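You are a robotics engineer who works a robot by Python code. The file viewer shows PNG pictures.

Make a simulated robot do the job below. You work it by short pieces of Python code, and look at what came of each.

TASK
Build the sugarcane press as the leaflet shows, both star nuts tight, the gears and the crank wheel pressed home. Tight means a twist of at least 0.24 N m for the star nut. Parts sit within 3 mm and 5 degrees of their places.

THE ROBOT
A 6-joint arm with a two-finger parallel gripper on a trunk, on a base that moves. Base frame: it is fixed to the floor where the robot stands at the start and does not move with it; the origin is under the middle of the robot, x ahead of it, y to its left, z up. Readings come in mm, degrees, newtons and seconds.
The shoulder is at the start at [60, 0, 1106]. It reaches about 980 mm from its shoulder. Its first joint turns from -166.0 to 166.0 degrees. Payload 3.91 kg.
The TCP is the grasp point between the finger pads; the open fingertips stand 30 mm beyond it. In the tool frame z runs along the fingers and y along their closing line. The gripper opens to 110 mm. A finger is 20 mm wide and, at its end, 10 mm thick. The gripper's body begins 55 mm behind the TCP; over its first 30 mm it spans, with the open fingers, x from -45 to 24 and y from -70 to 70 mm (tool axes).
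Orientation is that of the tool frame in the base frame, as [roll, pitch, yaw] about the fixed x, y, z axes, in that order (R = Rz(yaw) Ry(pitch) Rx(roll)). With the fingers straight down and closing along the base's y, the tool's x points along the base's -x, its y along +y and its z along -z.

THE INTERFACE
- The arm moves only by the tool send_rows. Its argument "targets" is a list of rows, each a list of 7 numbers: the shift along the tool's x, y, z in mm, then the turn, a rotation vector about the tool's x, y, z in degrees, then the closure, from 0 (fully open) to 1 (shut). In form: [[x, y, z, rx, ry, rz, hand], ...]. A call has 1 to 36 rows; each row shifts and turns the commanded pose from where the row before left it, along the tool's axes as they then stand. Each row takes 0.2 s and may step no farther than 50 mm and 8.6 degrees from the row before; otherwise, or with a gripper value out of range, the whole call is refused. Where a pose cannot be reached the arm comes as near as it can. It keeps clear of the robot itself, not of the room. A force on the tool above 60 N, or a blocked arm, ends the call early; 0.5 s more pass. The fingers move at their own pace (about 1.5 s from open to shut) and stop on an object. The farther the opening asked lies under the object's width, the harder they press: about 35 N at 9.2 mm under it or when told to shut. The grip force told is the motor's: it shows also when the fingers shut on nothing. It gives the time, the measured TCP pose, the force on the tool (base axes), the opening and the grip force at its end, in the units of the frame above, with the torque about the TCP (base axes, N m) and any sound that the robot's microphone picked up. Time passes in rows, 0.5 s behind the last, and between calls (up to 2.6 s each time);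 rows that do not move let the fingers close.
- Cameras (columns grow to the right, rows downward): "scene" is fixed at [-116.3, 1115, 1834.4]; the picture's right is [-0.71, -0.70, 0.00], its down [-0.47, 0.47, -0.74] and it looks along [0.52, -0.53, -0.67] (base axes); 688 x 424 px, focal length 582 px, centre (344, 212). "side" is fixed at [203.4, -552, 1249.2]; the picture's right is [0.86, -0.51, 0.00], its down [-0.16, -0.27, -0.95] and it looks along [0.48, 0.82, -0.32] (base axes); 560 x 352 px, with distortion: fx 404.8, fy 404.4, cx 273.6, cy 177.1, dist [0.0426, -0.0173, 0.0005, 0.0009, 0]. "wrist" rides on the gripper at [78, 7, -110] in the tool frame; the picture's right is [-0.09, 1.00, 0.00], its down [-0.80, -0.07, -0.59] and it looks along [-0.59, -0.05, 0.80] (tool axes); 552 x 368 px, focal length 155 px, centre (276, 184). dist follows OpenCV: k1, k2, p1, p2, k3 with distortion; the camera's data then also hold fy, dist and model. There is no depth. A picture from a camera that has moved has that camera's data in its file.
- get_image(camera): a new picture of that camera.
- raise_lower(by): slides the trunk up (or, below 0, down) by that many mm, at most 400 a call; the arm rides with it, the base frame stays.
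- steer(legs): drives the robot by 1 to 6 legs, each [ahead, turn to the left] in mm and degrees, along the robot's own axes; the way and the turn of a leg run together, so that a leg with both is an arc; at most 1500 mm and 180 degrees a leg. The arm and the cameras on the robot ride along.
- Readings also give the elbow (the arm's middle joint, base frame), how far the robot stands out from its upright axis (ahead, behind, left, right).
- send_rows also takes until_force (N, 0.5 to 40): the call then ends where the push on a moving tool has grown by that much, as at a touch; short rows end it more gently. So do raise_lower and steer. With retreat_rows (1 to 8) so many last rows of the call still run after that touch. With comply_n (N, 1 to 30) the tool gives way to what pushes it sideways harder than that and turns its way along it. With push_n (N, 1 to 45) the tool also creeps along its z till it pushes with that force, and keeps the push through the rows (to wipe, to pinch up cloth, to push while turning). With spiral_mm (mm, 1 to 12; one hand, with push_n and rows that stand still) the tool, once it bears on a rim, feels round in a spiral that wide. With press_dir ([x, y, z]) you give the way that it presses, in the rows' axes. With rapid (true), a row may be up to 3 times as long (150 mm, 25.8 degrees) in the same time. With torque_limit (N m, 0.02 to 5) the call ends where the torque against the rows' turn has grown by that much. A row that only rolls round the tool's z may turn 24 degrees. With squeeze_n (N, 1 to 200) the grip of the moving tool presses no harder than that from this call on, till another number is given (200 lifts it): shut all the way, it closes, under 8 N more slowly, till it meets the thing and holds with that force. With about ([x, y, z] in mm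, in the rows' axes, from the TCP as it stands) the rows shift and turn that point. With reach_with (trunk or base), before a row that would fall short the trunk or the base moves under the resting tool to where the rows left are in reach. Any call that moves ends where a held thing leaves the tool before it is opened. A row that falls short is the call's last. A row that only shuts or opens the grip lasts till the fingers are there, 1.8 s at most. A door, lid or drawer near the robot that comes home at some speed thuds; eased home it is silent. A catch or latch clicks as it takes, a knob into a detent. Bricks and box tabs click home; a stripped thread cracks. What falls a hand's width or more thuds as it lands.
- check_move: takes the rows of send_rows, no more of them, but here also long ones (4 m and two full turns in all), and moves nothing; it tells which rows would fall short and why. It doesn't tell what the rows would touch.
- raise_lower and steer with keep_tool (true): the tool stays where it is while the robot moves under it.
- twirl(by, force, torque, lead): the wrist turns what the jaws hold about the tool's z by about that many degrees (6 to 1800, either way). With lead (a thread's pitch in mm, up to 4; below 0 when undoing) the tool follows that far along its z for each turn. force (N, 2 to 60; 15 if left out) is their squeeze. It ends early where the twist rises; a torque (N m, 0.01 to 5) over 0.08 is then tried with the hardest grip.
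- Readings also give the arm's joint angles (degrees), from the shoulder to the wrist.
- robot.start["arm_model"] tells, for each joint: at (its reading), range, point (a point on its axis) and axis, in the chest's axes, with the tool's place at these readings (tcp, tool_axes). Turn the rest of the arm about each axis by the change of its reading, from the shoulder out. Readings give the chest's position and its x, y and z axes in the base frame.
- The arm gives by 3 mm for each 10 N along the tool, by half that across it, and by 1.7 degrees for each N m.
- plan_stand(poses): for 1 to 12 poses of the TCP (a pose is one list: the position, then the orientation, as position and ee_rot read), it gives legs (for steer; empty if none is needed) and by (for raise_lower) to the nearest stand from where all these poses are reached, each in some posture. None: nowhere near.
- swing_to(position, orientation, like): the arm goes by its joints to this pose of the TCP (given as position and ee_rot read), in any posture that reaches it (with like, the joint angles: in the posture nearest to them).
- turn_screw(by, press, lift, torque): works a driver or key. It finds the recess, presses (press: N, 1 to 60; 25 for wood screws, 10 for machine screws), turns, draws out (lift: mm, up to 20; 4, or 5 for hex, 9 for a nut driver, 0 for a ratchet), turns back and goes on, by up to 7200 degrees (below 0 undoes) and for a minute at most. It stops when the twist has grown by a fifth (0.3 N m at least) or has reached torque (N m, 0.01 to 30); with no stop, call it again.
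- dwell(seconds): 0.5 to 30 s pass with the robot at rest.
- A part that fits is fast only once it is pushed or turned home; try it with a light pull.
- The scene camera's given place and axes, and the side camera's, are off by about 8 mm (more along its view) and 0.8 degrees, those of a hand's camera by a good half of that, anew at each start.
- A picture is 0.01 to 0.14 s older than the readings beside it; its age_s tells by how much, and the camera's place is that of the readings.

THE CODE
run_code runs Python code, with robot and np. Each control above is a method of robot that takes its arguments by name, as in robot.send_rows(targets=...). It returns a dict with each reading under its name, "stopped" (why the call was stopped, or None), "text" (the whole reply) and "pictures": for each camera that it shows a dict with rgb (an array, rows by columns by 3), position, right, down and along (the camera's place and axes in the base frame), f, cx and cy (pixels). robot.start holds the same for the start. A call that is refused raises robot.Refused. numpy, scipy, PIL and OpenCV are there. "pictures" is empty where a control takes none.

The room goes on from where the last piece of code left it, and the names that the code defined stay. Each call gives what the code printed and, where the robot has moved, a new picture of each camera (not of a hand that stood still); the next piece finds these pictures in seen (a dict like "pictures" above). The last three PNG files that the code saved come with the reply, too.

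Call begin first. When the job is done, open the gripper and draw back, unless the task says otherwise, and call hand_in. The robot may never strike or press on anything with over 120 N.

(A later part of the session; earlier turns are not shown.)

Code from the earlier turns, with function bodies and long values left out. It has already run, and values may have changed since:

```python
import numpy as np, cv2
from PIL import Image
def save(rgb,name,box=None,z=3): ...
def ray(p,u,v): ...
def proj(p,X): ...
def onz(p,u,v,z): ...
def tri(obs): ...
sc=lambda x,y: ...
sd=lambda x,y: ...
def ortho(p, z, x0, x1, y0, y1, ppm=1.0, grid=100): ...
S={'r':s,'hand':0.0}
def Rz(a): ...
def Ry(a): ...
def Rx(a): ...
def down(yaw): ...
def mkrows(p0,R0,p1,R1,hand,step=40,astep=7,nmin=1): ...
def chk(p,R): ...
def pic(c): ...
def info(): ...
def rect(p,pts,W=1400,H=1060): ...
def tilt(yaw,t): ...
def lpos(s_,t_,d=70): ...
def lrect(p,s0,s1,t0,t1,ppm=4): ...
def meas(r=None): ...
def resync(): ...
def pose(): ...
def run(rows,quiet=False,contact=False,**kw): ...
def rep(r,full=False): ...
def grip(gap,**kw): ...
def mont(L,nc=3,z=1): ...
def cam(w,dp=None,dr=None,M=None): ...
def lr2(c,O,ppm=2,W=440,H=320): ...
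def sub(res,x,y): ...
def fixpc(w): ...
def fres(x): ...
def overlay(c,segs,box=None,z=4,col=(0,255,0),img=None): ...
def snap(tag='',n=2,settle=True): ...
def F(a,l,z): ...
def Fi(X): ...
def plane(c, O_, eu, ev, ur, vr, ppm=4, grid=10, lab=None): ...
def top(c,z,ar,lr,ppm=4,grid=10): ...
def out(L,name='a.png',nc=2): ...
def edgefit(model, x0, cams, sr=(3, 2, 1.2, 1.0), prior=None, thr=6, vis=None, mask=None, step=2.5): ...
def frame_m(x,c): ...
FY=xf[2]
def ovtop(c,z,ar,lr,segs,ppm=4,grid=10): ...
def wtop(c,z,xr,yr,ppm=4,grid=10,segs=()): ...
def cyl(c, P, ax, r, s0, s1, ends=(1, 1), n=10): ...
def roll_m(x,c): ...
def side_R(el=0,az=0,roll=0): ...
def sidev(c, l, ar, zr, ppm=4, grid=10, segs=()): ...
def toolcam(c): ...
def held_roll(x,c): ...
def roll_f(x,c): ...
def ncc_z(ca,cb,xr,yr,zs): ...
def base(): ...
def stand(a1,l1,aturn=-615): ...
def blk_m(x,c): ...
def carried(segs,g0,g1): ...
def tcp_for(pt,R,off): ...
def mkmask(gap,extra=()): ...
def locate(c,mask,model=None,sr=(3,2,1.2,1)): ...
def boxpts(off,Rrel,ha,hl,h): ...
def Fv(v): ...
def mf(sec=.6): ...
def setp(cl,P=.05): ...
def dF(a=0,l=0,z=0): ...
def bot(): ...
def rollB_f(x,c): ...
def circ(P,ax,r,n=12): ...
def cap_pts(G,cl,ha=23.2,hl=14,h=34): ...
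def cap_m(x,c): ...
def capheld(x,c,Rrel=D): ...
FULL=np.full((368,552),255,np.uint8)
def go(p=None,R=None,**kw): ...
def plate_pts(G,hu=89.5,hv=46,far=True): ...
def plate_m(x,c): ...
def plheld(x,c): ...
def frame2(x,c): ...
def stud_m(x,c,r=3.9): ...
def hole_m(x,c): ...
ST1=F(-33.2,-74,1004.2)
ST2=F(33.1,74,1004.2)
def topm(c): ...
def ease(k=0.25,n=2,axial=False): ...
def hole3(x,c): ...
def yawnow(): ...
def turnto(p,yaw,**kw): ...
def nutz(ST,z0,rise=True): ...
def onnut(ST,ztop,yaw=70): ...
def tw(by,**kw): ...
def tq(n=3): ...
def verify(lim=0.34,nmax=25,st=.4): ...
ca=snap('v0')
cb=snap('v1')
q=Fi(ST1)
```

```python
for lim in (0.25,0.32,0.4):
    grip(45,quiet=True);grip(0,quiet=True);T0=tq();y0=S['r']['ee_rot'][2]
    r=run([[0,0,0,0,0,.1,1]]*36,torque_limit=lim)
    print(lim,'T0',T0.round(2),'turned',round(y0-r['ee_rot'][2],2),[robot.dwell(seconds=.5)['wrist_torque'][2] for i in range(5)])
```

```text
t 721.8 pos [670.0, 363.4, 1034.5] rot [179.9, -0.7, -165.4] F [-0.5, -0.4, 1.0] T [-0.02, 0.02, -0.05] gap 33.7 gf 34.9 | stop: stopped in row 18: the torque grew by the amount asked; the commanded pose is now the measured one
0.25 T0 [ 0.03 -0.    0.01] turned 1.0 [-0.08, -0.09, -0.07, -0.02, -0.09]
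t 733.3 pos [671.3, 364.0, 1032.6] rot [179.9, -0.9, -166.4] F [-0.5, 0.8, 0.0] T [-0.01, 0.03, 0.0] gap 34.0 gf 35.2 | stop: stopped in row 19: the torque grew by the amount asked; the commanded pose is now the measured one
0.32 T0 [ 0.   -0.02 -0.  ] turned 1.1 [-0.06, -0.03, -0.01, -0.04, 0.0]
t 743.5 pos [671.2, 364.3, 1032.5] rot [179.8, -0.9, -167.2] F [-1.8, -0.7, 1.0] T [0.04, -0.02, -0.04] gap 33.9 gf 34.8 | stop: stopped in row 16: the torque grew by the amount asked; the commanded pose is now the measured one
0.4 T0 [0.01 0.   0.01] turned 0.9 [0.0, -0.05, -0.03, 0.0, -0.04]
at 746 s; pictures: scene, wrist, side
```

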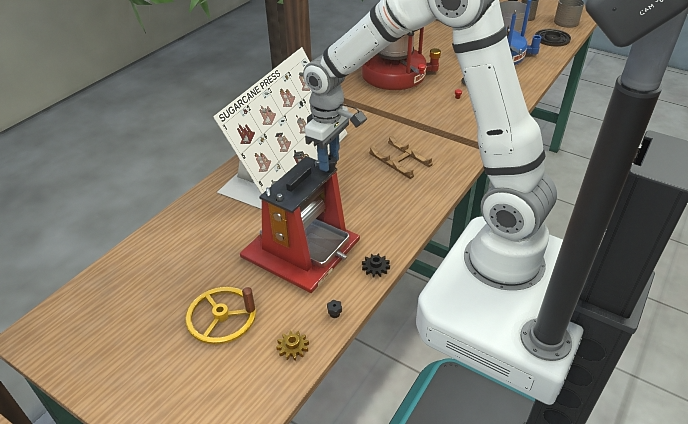

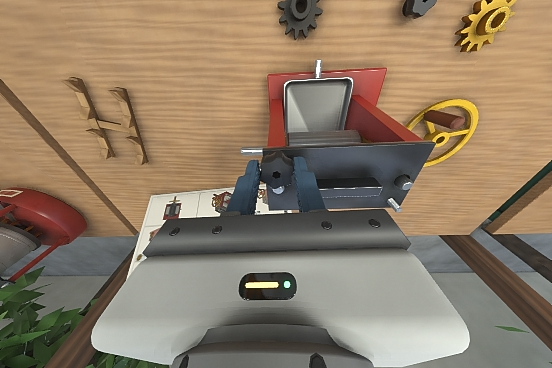

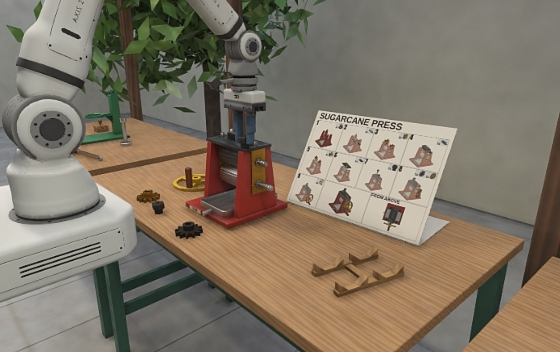

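```python
grip(50);resync()
go(d=[0,0,40],step=8,until_force=5,quiet=True)
go(F(-100,60,1080),down(FY+45),hand=1-60/110,quiet=True)
go(F(-185,150,1000),down(FY+90),quiet=True)
go(F(-188,150,885),down(FY+90),step=25,quiet=True);c1=snap('N2')
go(F(-170,142,885),down(FY+10),quiet=True);c2=snap('N2')
go(F(-188,142,885),down(FY-70),quiet=True);c3=snap('N2')
info()
out([top(c,811,(-220,-160),(112,172),8,5) for c in(c1,c2,c3)],'p.png',3)
```

```text
t 747.2 pos [671.3, 364.4, 1032.2] rot [179.8, -0.9, -167.2] F [0.3, 0.1, -1.2] T [-0.02, 0.0, 0.0] gap 50.1 gf 0.0 | stop: None
   > mean force: [-0.01, -0.17, 0.49]
{'joint angles': [-34.2, 28.8, 0.0, 136.6, 0.0, 14.5, 104.7], 'elbow': [387.0, 453.3, 1438.2], 'trunk travel left (down, up)': [-531.0, 79.0], 'robot x, y, heading': [167.7, 279.1, 11.6], 'chest position': [169.5, 282.0, 1105.9], 'stands out': [416.0, 260.0, 301.0, 263.0]}
at 762 s; pictures: scene, wrist, side, p.png
```

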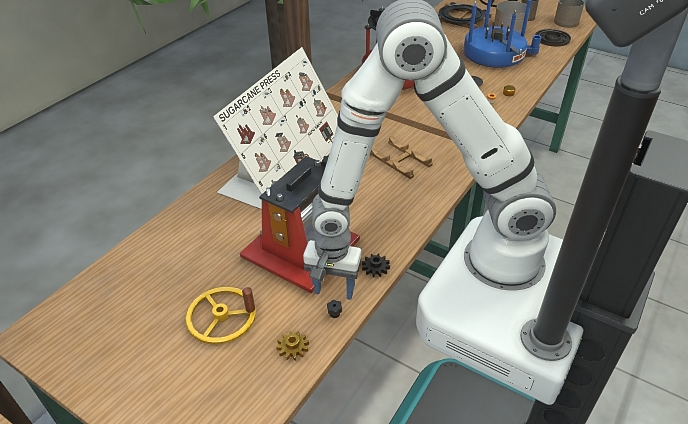

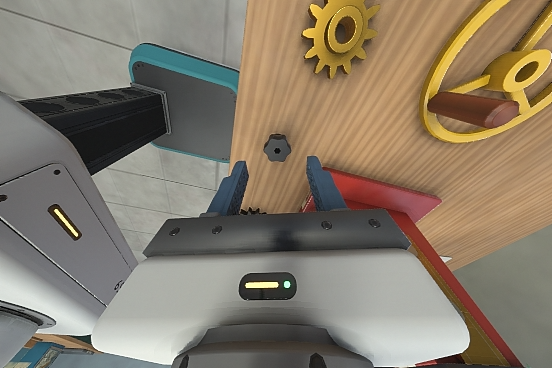

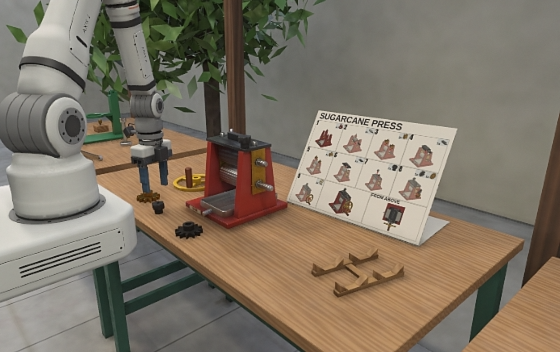

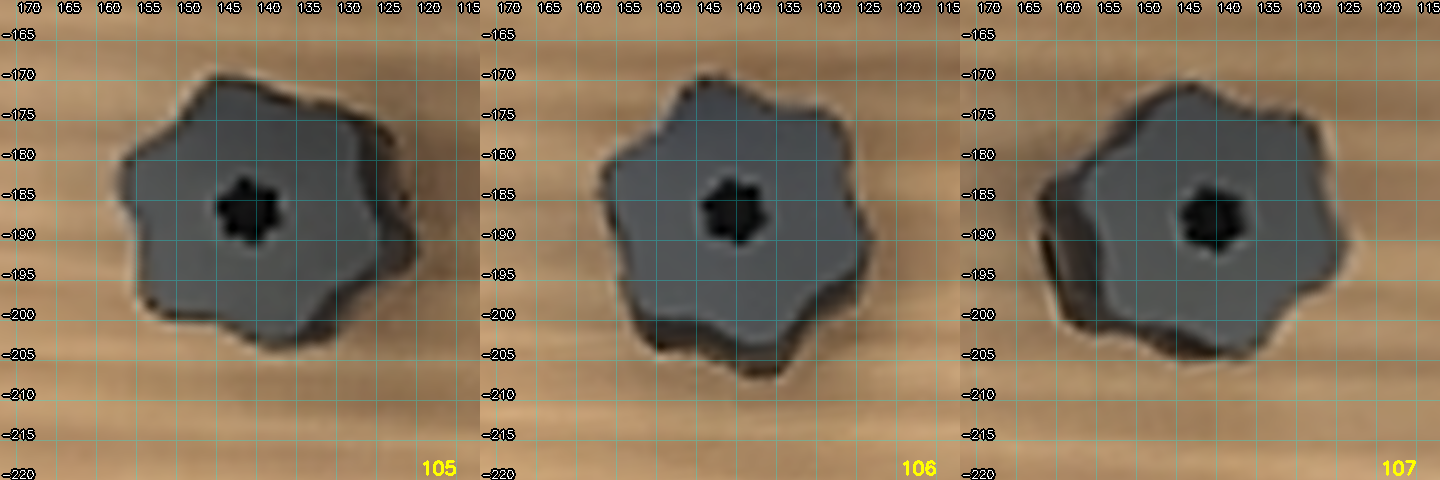

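```python
xn=edgefit(hole3,[-186.8,140.4,810.5],[c1,c2,c3],prior=[3,3,3],sr=(2,1),step=.7,mask=FULL)
Rg=down(FY-47);g=F(xn[0],xn[1],xn[2]+16)
go(g+[0,0,20],Rg,hand=1-50/110,quiet=True)
go(g,Rg,step=4,until_force=4,quiet=True)
c=snap('preN2');hz=c['tcp'][2]-xn[2]
xh=edgefit(lambda x,c_:[circ([x[0],x[1],hz],[0,0,1],x[2])],[0,0,4],[toolcam(c)],prior=[3,3,.5],sr=(3,2,1),step=.7,mask=FULL)
go(d=S['R']@[xh[0],xh[1],0],quiet=True)
grip(0)
go(d=[0,0,25],step=8,quiet=True)
c2=snap('N2 held')
xh=edgefit(lambda x,c_:[circ([x[0],x[1],hz],[0,0,1],x[2])],[0,0,4],[toolcam(c2)],prior=[3,3,.5],sr=(3,2,1),step=.7,mask=FULL)
off=np.array([xh[0],0,hz+xn[2]-780]);print(hz,off)
go(F(-170,140,1090),Rg,quiet=True);Rp=down(FY+70)
go(tcp_for(ST2+[0,0,35],Rp,off),Rp,step=25,quiet=True)
go(tcp_for(ST2+[0,0,5],Rp,off),Rp,step=4,quiet=True)
c=snap('N2 over');print('by reading',Fi(c['tcp']+c['R']@off))
Image.fromarray(overlay(c,topm(c)+cyl(c,ST2,[0,0,1],4,-16,0,(0,0)),(200,80,380,200),8)).save('q.png')
```

```text
n 72 med px 0.23854030839987206 x [-186.81, 140.52, 811.62]
n 24 med px 0.10256277132665013 x [-0.04, 0.33, 3.97]
t 766.4 pos [478.8, 545.6, 827.5] rot [-179.9, -0.1, 143.6] F [-1.0, 0.8, 0.7] T [0.0, 0.03, -0.01] gap 34.9 gf 34.6 | stop: None
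   > mean force: [-0.11, 0.15, 0.56]
n 24 med px 0.11228247042010653 x [0.8, -0.19, 3.92]
14.995791992379509 [ 0.8010478   0.         46.61202116]
by reading [  32.62336393   73.44626108 1007.84067494]
at 776 s; pictures: scene, wrist, side, q.png
```

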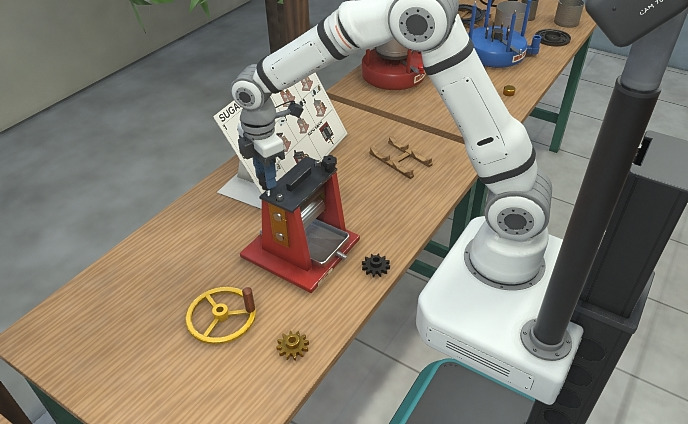

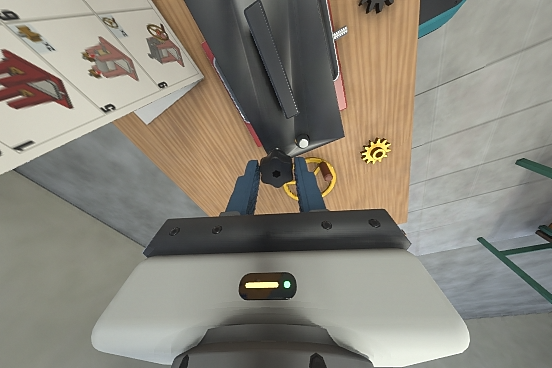

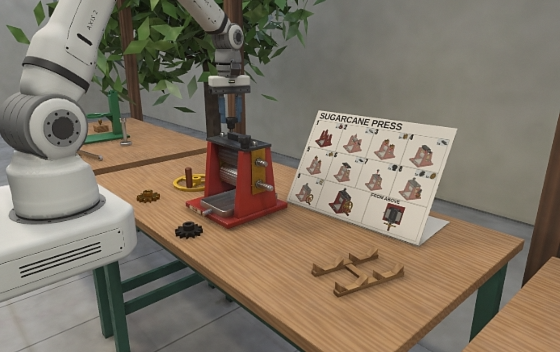

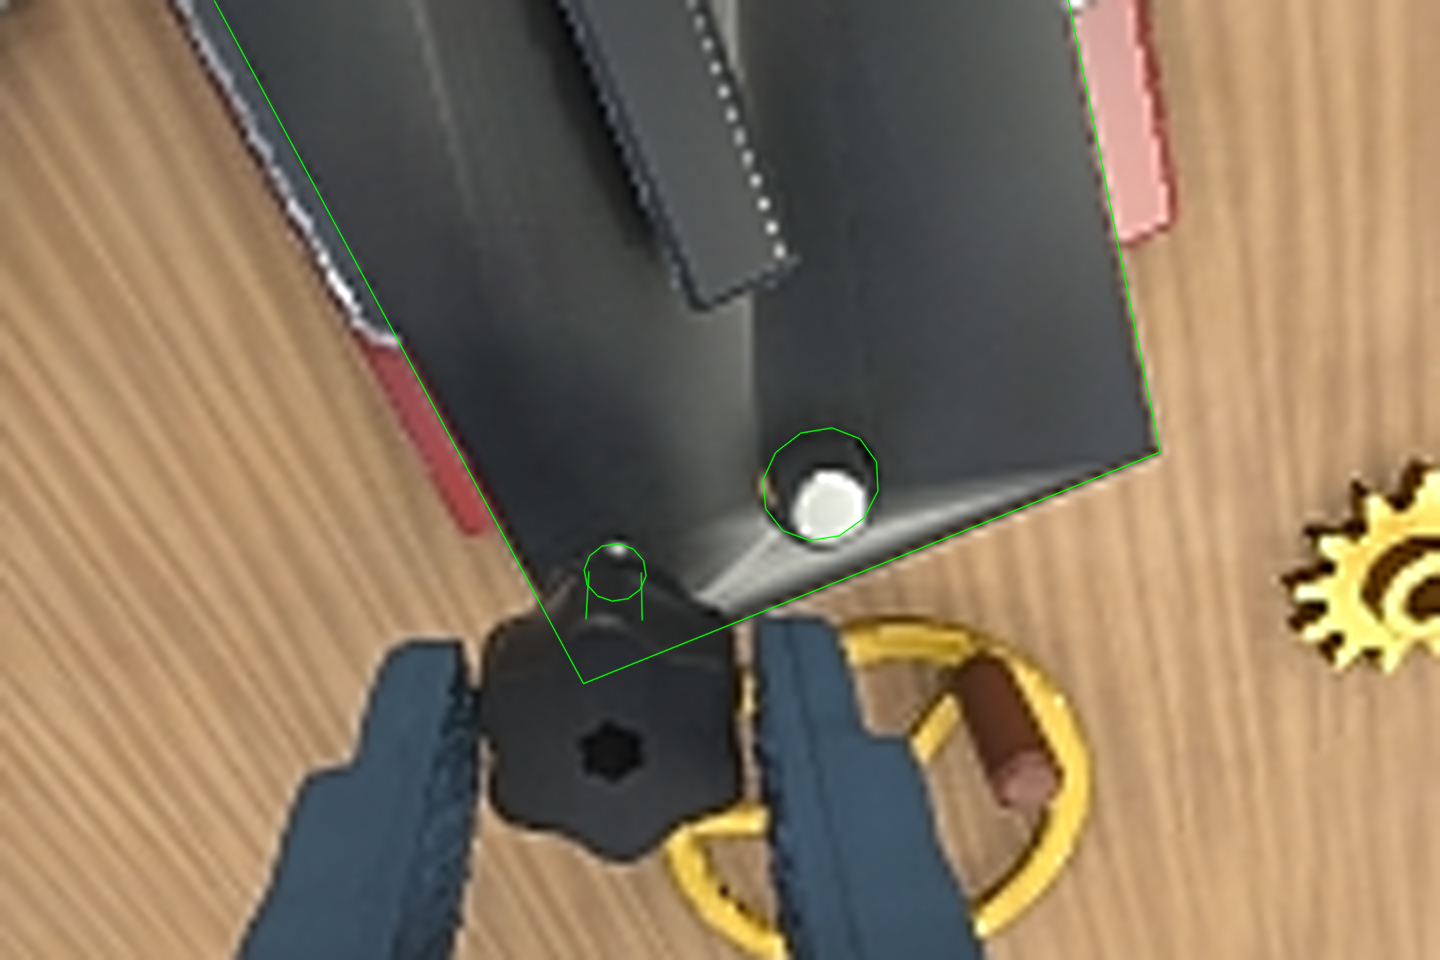

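```python
off=np.array([.35,0,47.3]);setp(c)
go(tcp_for(ST2+[0,0,2.5],Rp,off),Rp,step=2,quiet=True)
r=go(d=[0,0,-20],step=.7,until_force=4);print(mf(),bot())
if bot()[2]>998:
    r=run([[0,0,0,0,0,0,1]]*4,push_n=8,spiral_mm=2.5);print(mf(),bot())
```

```text
t 781.8 pos [706.9, 522.6, 1040.0] rot [179.9, 0.1, -99.3] F [0.1, -0.5, 1.1] T [-0.04, 0.02, -0.03] gap 34.9 gf 35.1 | stop: stopped in row 23: the force on the tool changed by as much as was asked; the commanded pose now lies on the row's line, as far along as the tool got
[-0.38661296 -0.21102233  0.85      ] [ 32.8  74.1 992.7]
at 782 s; pictures: scene, wrist, side
```

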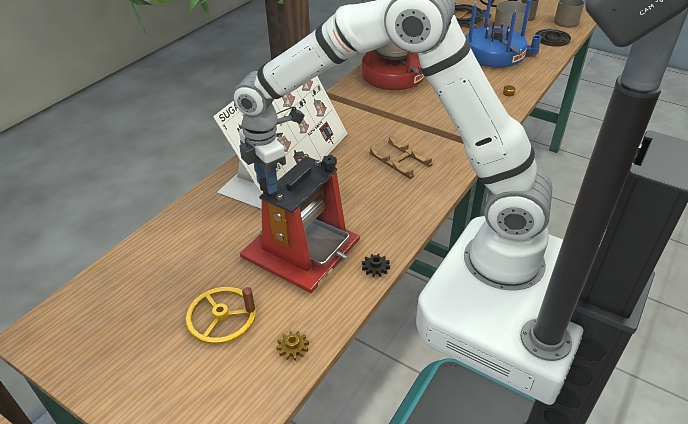

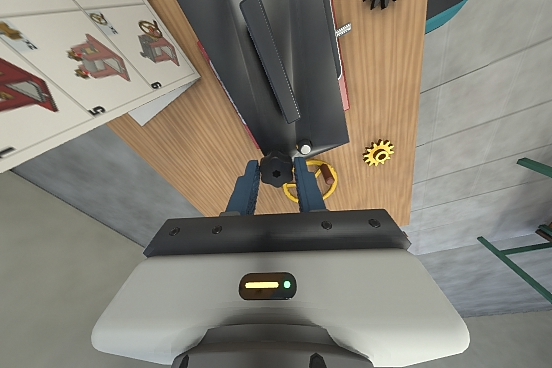

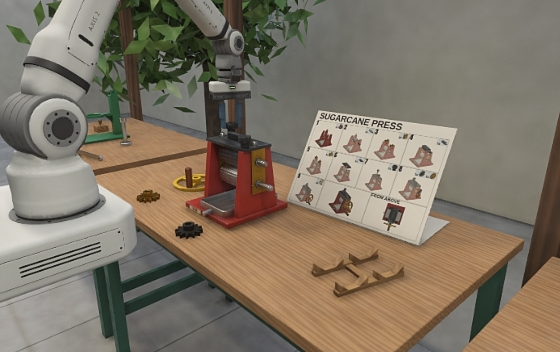

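```python
r=run([[0,0,0,0,0,10,1]]*14,push_n=4,torque_limit=0.3);print(bot())
grip(50);resync()
go(d=[0,0,22],step=8,until_force=5,quiet=True);resync()
xn=nutz(ST2,1023,False)
onnut(ST2,xn[2])
r=tw(1800,force=15,torque=0.35,lead=1.25)
```

```text
t 785.6 pos [707.0, 522.2, 1039.5] rot [180.0, 0.1, 120.7] F [-0.6, -3.4, 5.5] T [-0.08, -0.01, 0.0] gap 34.9 gf 35.5 | stop: None
[ 32.9  74.2 992.2]
t 787.0 pos [706.6, 522.4, 1039.6] rot [-180.0, 0.1, 120.6] F [-0.5, -0.2, -0.2] T [0.01, -0.02, -0.04] gap 49.8 gf 0.0 | stop: None
   > mean force: [-0.01, 0.2, 0.09]
n 47 med px 0.2127193546709917 x [33.46, 73.89, 1022.66]
[  31.49364165   72.98841405 1037.11861243]
n 24 med px 0.1202563813808244 x [-0.88, -1.6, 3.99]
t 801.8 pos [706.4, 523.1, 1037.1] rot [179.8, -0.2, -99.2] F [-1.3, -0.5, 0.0] T [0.02, 0.06, -0.05] gap 34.6 gf 13.0 | stop: None
   > mean force: [-0.59, -0.23, 0.07]
[-0.51158293 -0.27871653  0.93      ] [0.01, 0.02, -0.03]
t 864.9 pos [706.9, 522.1, 1033.0] rot [179.9, 0.0, 60.5] F [0.3, -0.6, 0.5] T [0.0, -0.02, -0.01] gap 53.4 gf 0.1 | stop: None
   > mean force: [-0.32, -0.23, -0.02]
   > fingers rolled: 1100.0
   > strokes: 7
at 865 s; pictures: scene, wrist, side, p.png
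```

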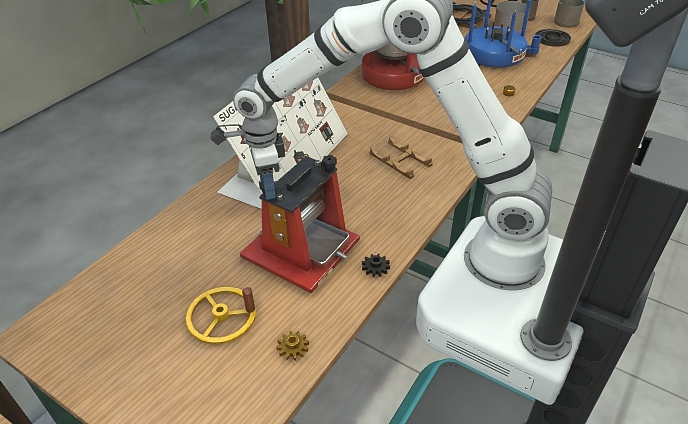

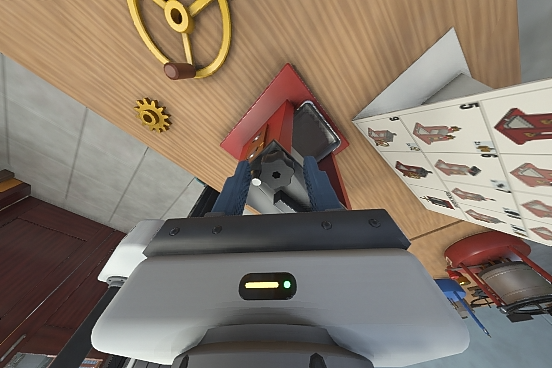

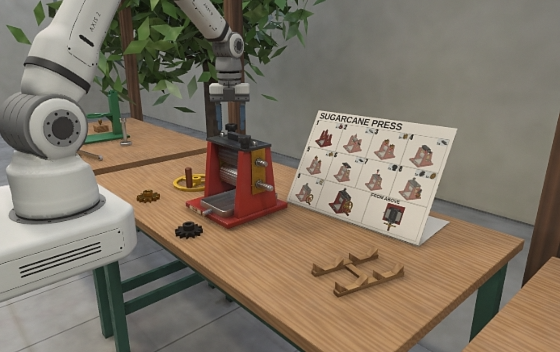

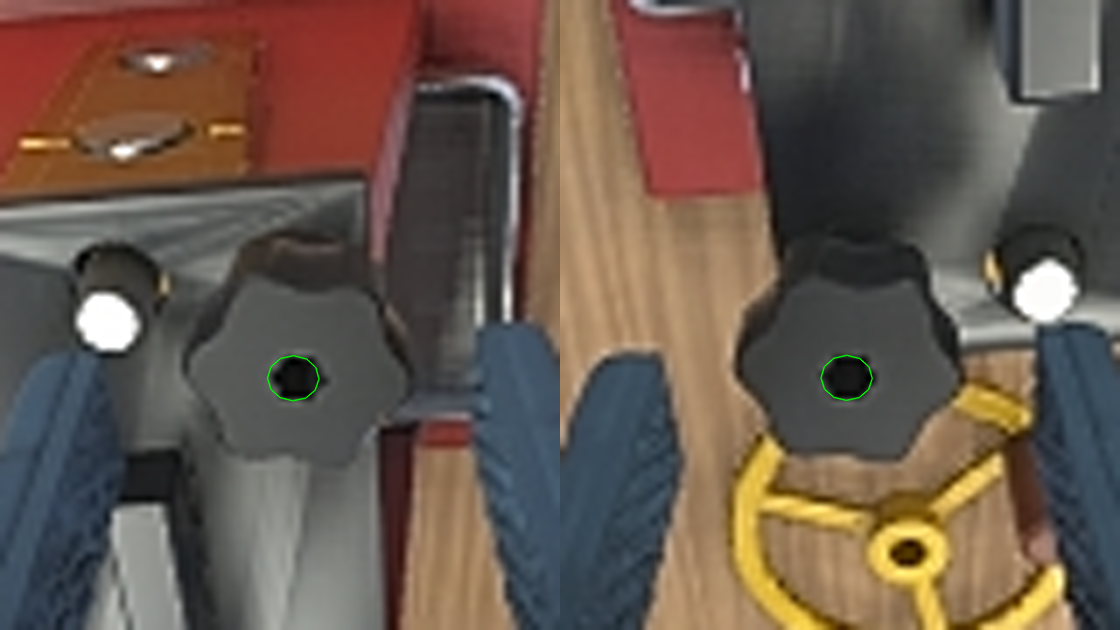

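```python
r=tw(720,force=15,torque=0.35,lead=1.25)
print(Fi(S['p']))
```

```text
t 899.9 pos [707.7, 521.3, 1033.4] rot [-179.8, -0.2, -126.7] F [-0.9, -1.0, 0.2] T [0.02, -0.01, -0.01] gap 53.3 gf 0.1 | stop: the twist at the wrist rose to the torque asked for
   > mean force: [-0.09, 0.15, 0.45]
   > fingers rolled: 206.0
   > strokes: 4
   > stopped: the twist at the wrist rose to the torque asked for
[  33.54732553   72.88762596 1033.4       ]
at 900 s; pictures: scene, wrist, side
```

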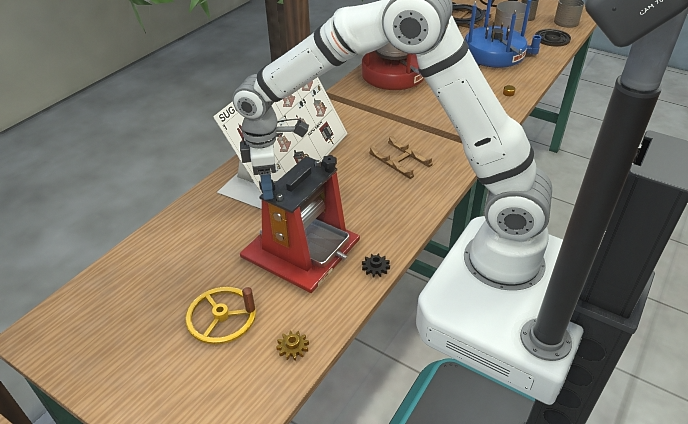

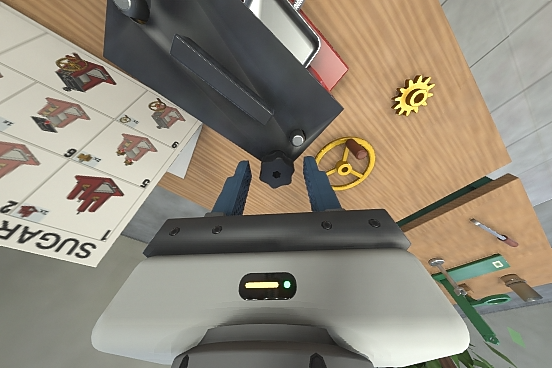

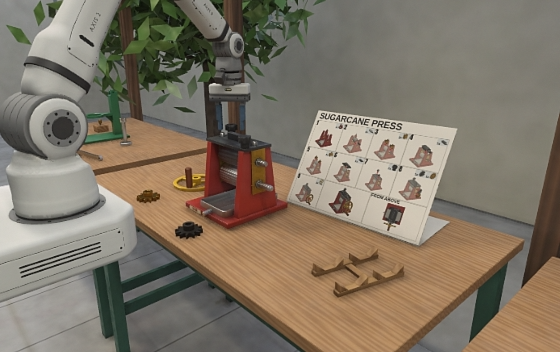

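```python
for lim in (0.32,0.4):
    grip(45,quiet=True,squeeze_n=200);grip(0,quiet=True);T0=tq();y0=S['r']['ee_rot'][2]
    r=run([[0,0,0,0,0,.15,1]]*36,torque_limit=lim)
    print(lim,'T0',T0.round(2),'turned',round(y0-r['ee_rot'][2],2))
grip(50);resync()
xn=nutz(ST2,1018)
```

```text
t 906.4 pos [707.2, 522.8, 1032.9] rot [-179.9, -0.3, -127.6] F [-1.3, -0.2, 1.6] T [-0.05, 0.01, 0.03] gap 34.0 gf 34.7 | stop: stopped in row 9: the torque grew by the amount asked; the commanded pose is now the measured one
0.32 T0 [-0.01  0.01  0.02] turned 0.9
t 921.5 pos [707.8, 521.6, 1032.7] rot [-179.9, -0.3, -132.2] F [-0.8, -1.1, 0.6] T [0.0, -0.01, 0.43] gap 34.0 gf 34.9 | stop: None
0.4 T0 [-0.02  0.01 -0.02] turned 4.6
t 922.4 pos [707.8, 521.4, 1033.1] rot [180.0, -0.3, -132.8] F [-0.5, 0.3, -0.2] T [0.0, 0.0, 0.0] gap 49.4 gf 0.0 | stop: None
   > mean force: [-0.34, -0.1, -0.86]
n 48 med px 0.11135929210023295 x [32.56, 73.44, 1017.85]
at 933 s; pictures: scene, wrist, side, p.png
```

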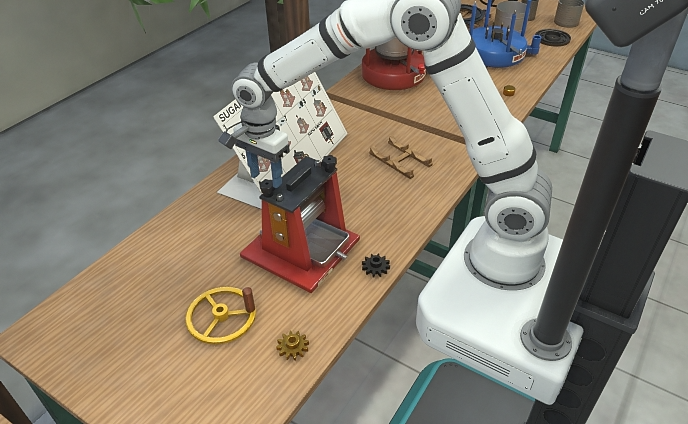

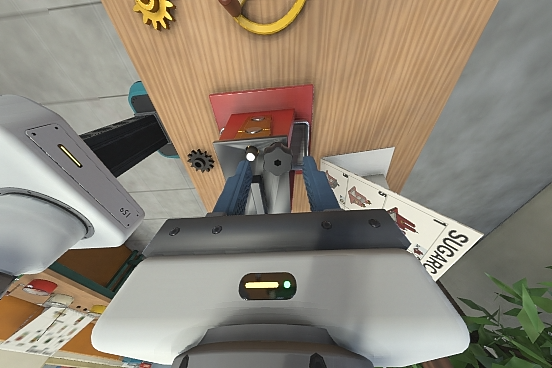

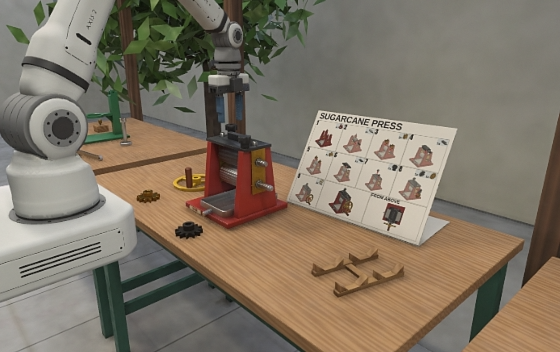

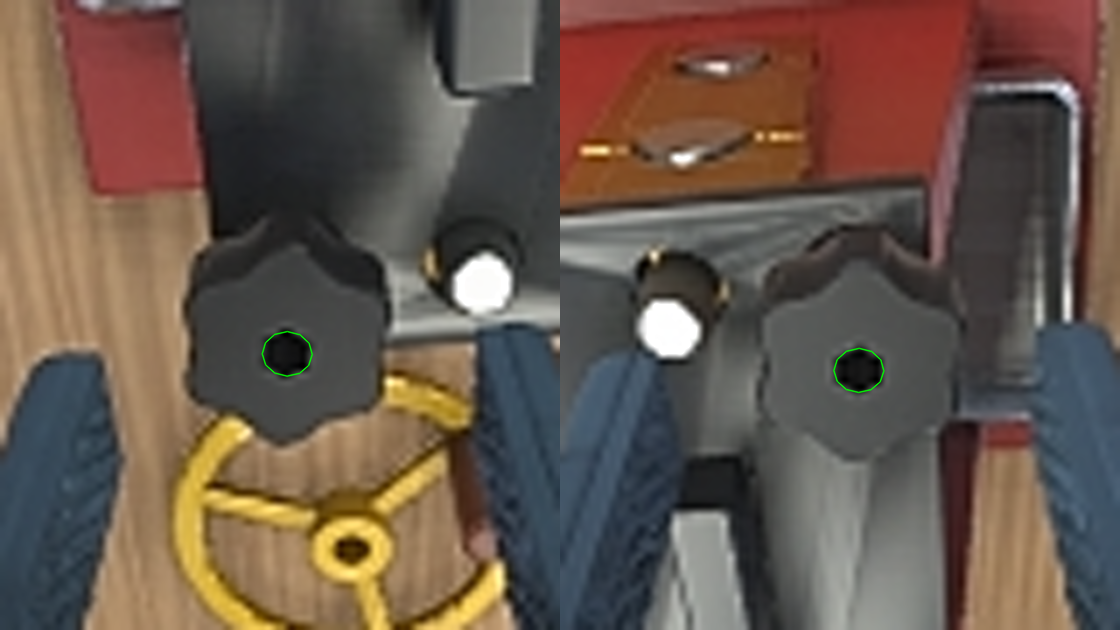

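```python
go(d=[0,0,20],quiet=True)
go(ST1+[0,0,75],down(FY),quiet=True)
onnut(ST1,1017.8,20)
grip(0,squeeze_n=200,quiet=True);ca=snap('v0');print(tq().round(2))
for i in range(3):
    r=run([[0,0,0,0,0,.15,1]]*5,contact=True)
    print([robot.dwell(seconds=.5)['wrist_torque'][2] for i in range(4)])
    if r['wrist_torque'][2]>0.33: break
```

```text
[ -33.41438628  -73.29477889 1033.04210829]
n 24 med px 0.12826261482469337 x [-0.07, -1.29, 3.97]
t 941.6 pos [669.4, 363.7, 1033.6] rot [179.9, 0.1, -149.3] F [-1.9, 2.4, 0.5] T [0.01, -0.01, -0.04] gap 35.3 gf 13.0 | stop: None
   > mean force: [-0.99, 0.64, 0.09]
[-1.58289662  2.68582171  0.52      ] [-0.03, 0.0, 0.01]
[ 0.01 -0.03  0.  ]
t 945.8 pos [669.4, 363.8, 1033.6] rot [179.9, 0.1, -149.4] F [-2.4, 1.6, 1.1] T [-0.01, -0.05, 0.23] gap 34.8 gf 33.5 | stop: None
[0.19, 0.14, 0.14, 0.13]
t 948.9 pos [669.4, 363.8, 1033.6] rot [180.0, 0.1, -149.9] F [-2.7, 1.9, 1.8] T [0.05, 0.01, 0.38] gap 34.8 gf 33.9 | stop: None
[0.25, 0.23, 0.16, 0.16]
at 951 s; pictures: scene, wrist, side
```

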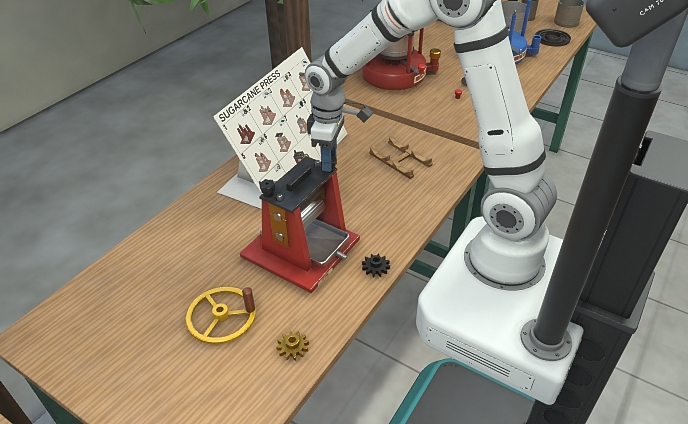

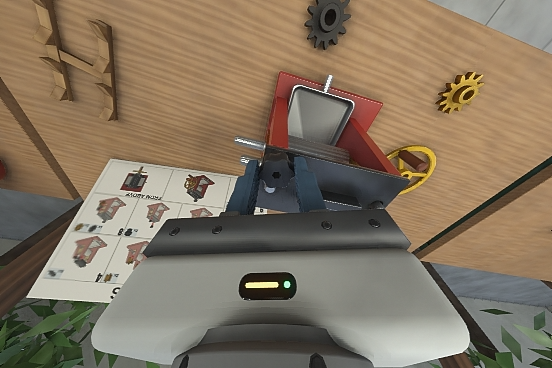

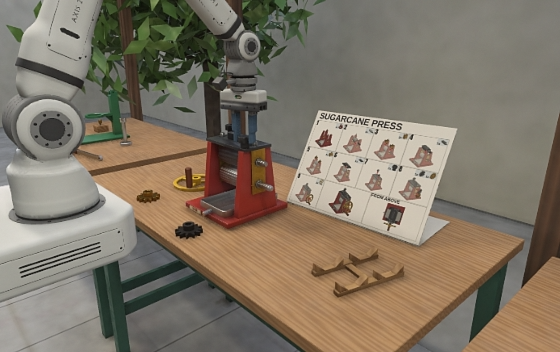

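```python
grip(50);resync()
go(d=[0,0,45],step=8,until_force=5,quiet=True)
go(F(-100,150,1090),down(FY-20),hand=1-70/110,quiet=True)
go(F(-150,262,1000),down(FY-20),quiet=True)
LG=[]
for a,l,z,yaw in [(-135,262,880,0),(-160,250,875,-90),(-160,275,880,0),(-160,275,880,80)]:
    go(F(a,l,z),down(FY+yaw),step=25,quiet=True);LG.append(snap('G1'))
info()
out([top(c,792,(-210,-115),(215,310),4.4,5) for c in LG]+[top(c,806,(-210,-115),(215,310),4.4,5) for c in LG],'p.png',4)
```

```text
t 951.8 pos [671.7, 363.8, 1032.9] rot [180.0, 0.1, -150.8] F [-0.2, 0.1, 0.3] T [0.02, 0.01, -0.02] gap 49.6 gf 0.0 | stop: None
   > mean force: [-0.69, 0.33, 0.29]
{'joint angles': [-45.8, 36.8, 0.0, 117.7, -0.1, 25.6, -33.3], 'elbow': [374.1, 522.9, 1404.5], 'trunk travel left (down, up)': [-531.0, 79.0], 'robot x, y, heading': [167.7, 279.1, 11.6], 'chest position': [170.4, 282.2, 1105.4], 'stands out': [443.0, 260.0, 392.0, 263.0]}
at 969 s; pictures: scene, wrist, side, p.png
```

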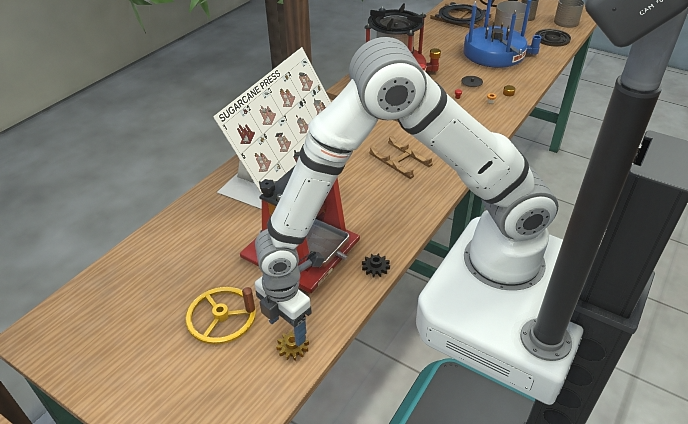

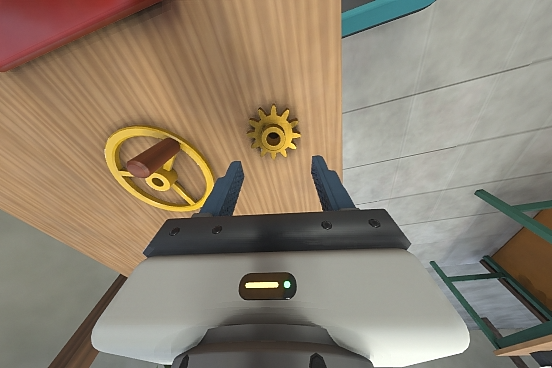

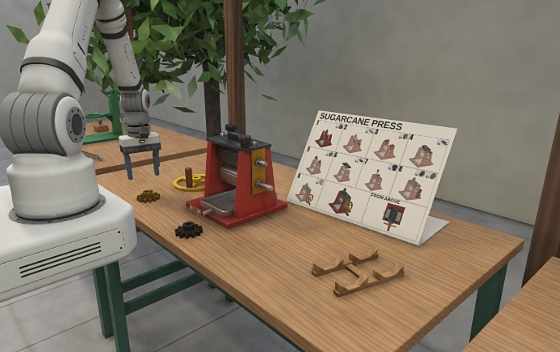

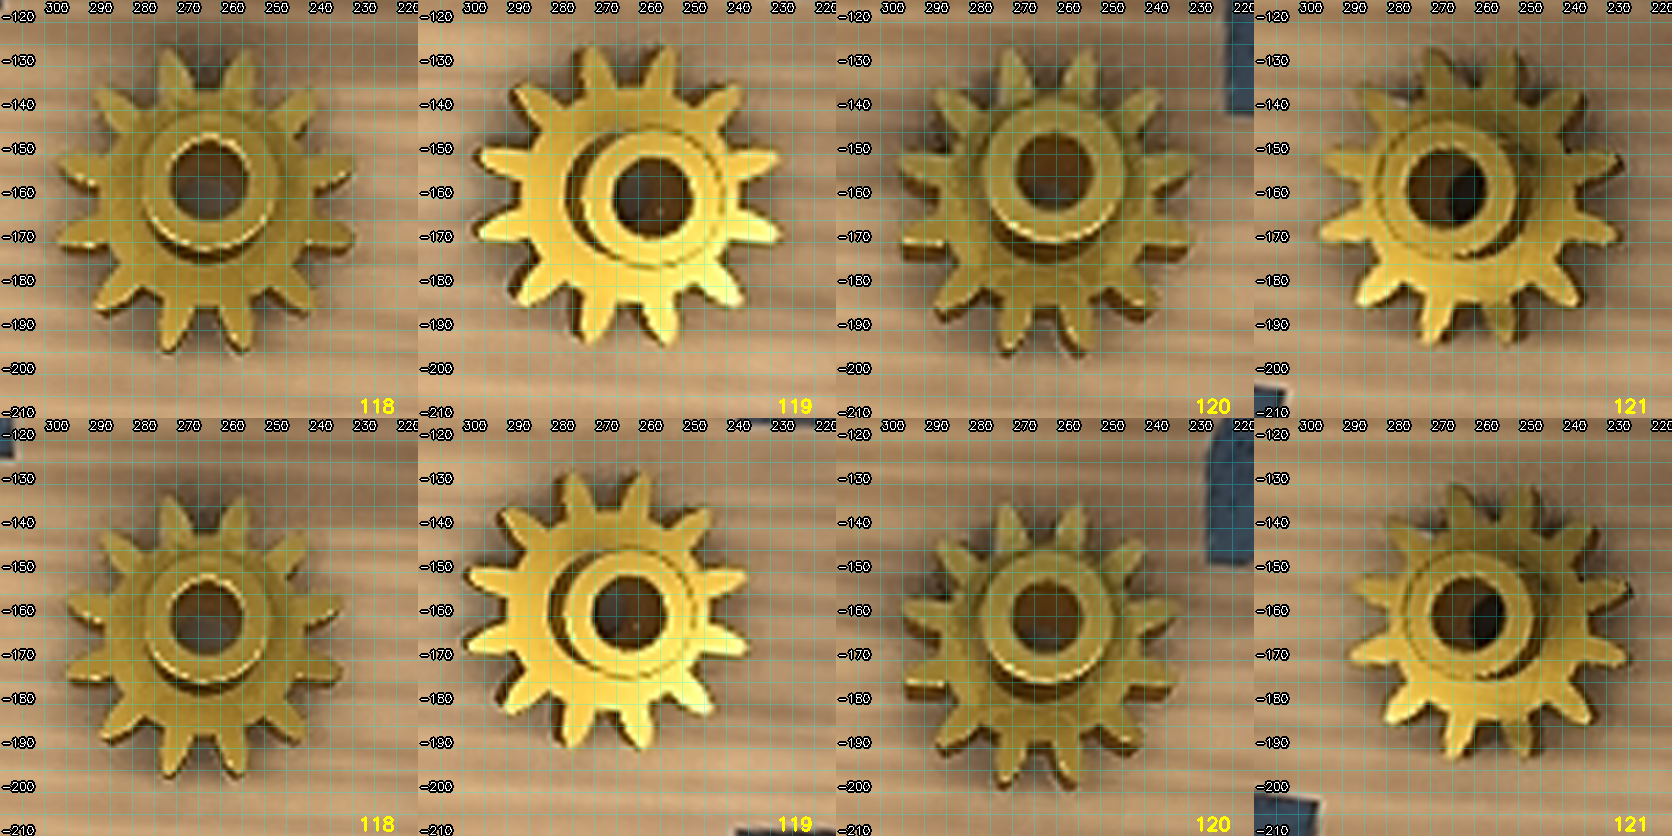

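```python
def gear_pts(G,dz,rb=8.5,rh=14.6,teeth=range(12),w1=3.1,w2=1.3,rt=34.7):
    cir=lambda r,z,n=16:[G(r*np.cos(t),r*np.sin(t),z) for t in np.linspace(0,2*np.pi,n+1)]
    o=[cir(rb,0),cir(rh,0)]
    for k in teeth:
        M=Rz(30*k)
        for sg in(1,-1): o.append([G(*(M@[r_,sg*w_,-dz])) for r_,w_ in((26.5,w1+.35),(30,w1),(rt-.4,w2))])
    return o
def gear_m(x,c):
    a,l,z,ph,dz,rb,rh,w1,w2=x
    return gear_pts(lambda u,v,w_:F(a,l,z)+Rz(FY+ph)@np.array([u,v,w_]),dz,rb,rh,w1=w1,w2=w2)
xg=edgefit(gear_m,[-160,262,805,15,13,8.5,14.6,3.1,1.3],LG,prior=[2,2,2,3,2,1,1,.5,.5],sr=(1.5,1,1),step=1.5,mask=mkmask(70),thr=8)
out([ovtop(c,792,(-205,-115),(217,307),gear_m(xg,c),4.6,0) for c in LG],'p.png',4)
```

```text
n 731 med px 0.20900051131104527 x [-159.62, 261.93, 804.85, 14.82, 14.41, 8.6, 15.01, 3.12, 1.51]
at 969 s; pictures: p.png
```

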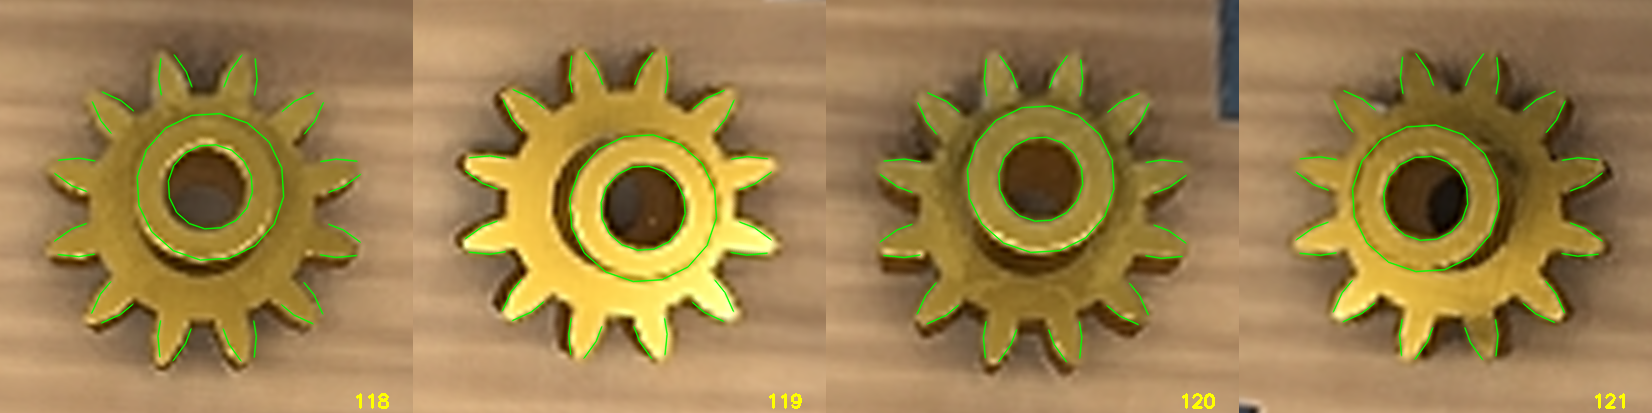

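```python
go(F(-150,262,1090),down(FY),quiet=True)
go(F(-60,-220,1090),down(FY-20),quiet=True)
go(F(0,-220,1020),side_R(45),quiet=True);info()
chk(F(0,-200,883),side_R(0))
go(F(0,-200,945),side_R(0),step=20);info()
cs1=snap('shafts')
go(F(0,-185,883),side_R(0),step=15,until_force=6);info()
cs2=snap('shafts')
chk(F(0,-140,883),side_R(0))
```

```text
{'joint angles': [33.1, 38.3, 0.0, 95.8, 37.9, 77.2, 38.3], 'elbow': [487.3, 189.1, 1397.1], 'trunk travel left (down, up)': [-531.0, 79.0], 'robot x, y, heading': [167.7, 279.1, 11.6], 'chest position': [170.4, 282.2, 1105.4], 'stands out': [595.0, 260.0, 263.0, 377.0]}
every row is in reach
t 980.1 pos [725.6, 247.0, 942.7] rot [130.7, -89.4, 150.1] F [0.1, -0.6, 0.4] T [0.03, -0.02, 0.0] gap 69.7 gf 0.1 | stop: None
{'joint angles': [36.4, 63.6, 0.0, 87.1, 58.0, 106.2, 24.1], 'elbow': [567.5, 134.5, 1250.5], 'trunk travel left (down, up)': [-531.0, 79.0], 'robot x, y, heading': [167.7, 279.1, 11.6], 'chest position': [170.7, 282.1, 1105.4], 'stands out': [593.0, 260.0, 263.0, 395.0]}
t 983.5 pos [721.7, 261.8, 882.8] rot [29.4, -89.9, -108.7] F [-0.1, 0.8, -0.7] T [-0.02, -0.01, -0.02] gap 69.7 gf 0.0 | stop: None
{'joint angles': [35.2, 70.7, 0.0, 84.3, 58.2, 103.9, 21.0], 'elbow': [588.2, 139.1, 1200.6], 'trunk travel left (down, up)': [-531.0, 79.0], 'robot x, y, heading': [167.7, 279.1, 11.6], 'chest position': [170.6, 282.1, 1105.4], 'stands out': [593.0, 260.0, 263.0, 379.0]}
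every row is in reach
at 984 s; pictures: scene, wrist, side
```

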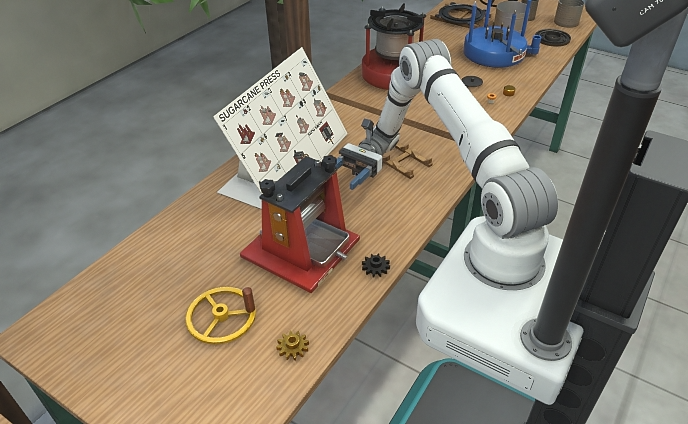

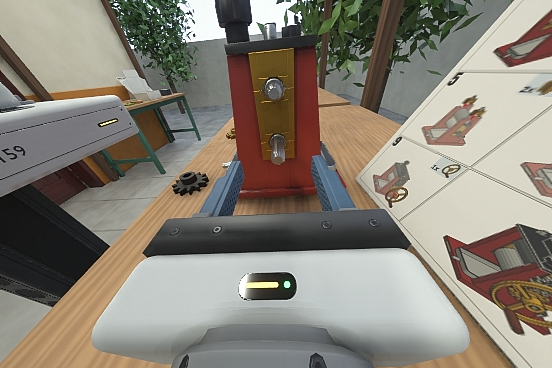

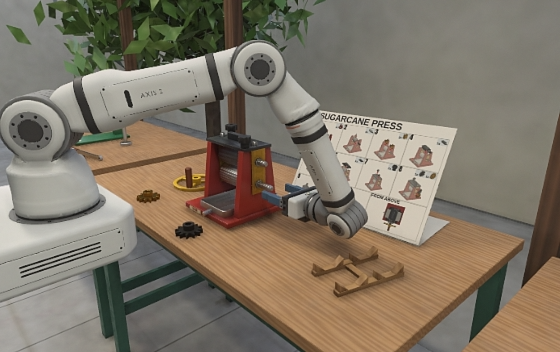

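```python
eL=Rz(FY)[:,1]
def shaft_m(x,c,Le=140):
    a,z,ls=x
    return cyl(c,F(a,ls,z),eL,7.85,-(Le-90)+6,-4,(0,0))+[circ(F(a,ls,z),eL,10.9,16)]
xs1=edgefit(shaft_m,[0,882.7,-90],[cs1,cs2],prior=[1.5,1.5,1],sr=(1.5,1),step=1,mask=mkmask(70))
xs2=edgefit(lambda x,c:shaft_m(x,c,116),[0,944.7,-90],[cs1,cs2],prior=[1.5,1.5,1],sr=(1.5,1),step=1,mask=mkmask(70))
out([sidev(c,-90,(-45,45),(830,1030),5,10,shaft_m(xs1,c)+shaft_m(xs2,c,116)) for c in(cs1,cs2)]+[sidev(c,-90,(-45,45),(830,1030),5,0) for c in(cs1,cs2)],'p.png',4)
```

```text
n 263 med px 0.26010539411766875 x [0.54, 884.39, -92.61]
n 142 med px 0.21723619800335234 x [0.54, 944.85, -90.87]
at 984 s; pictures: p.png
```

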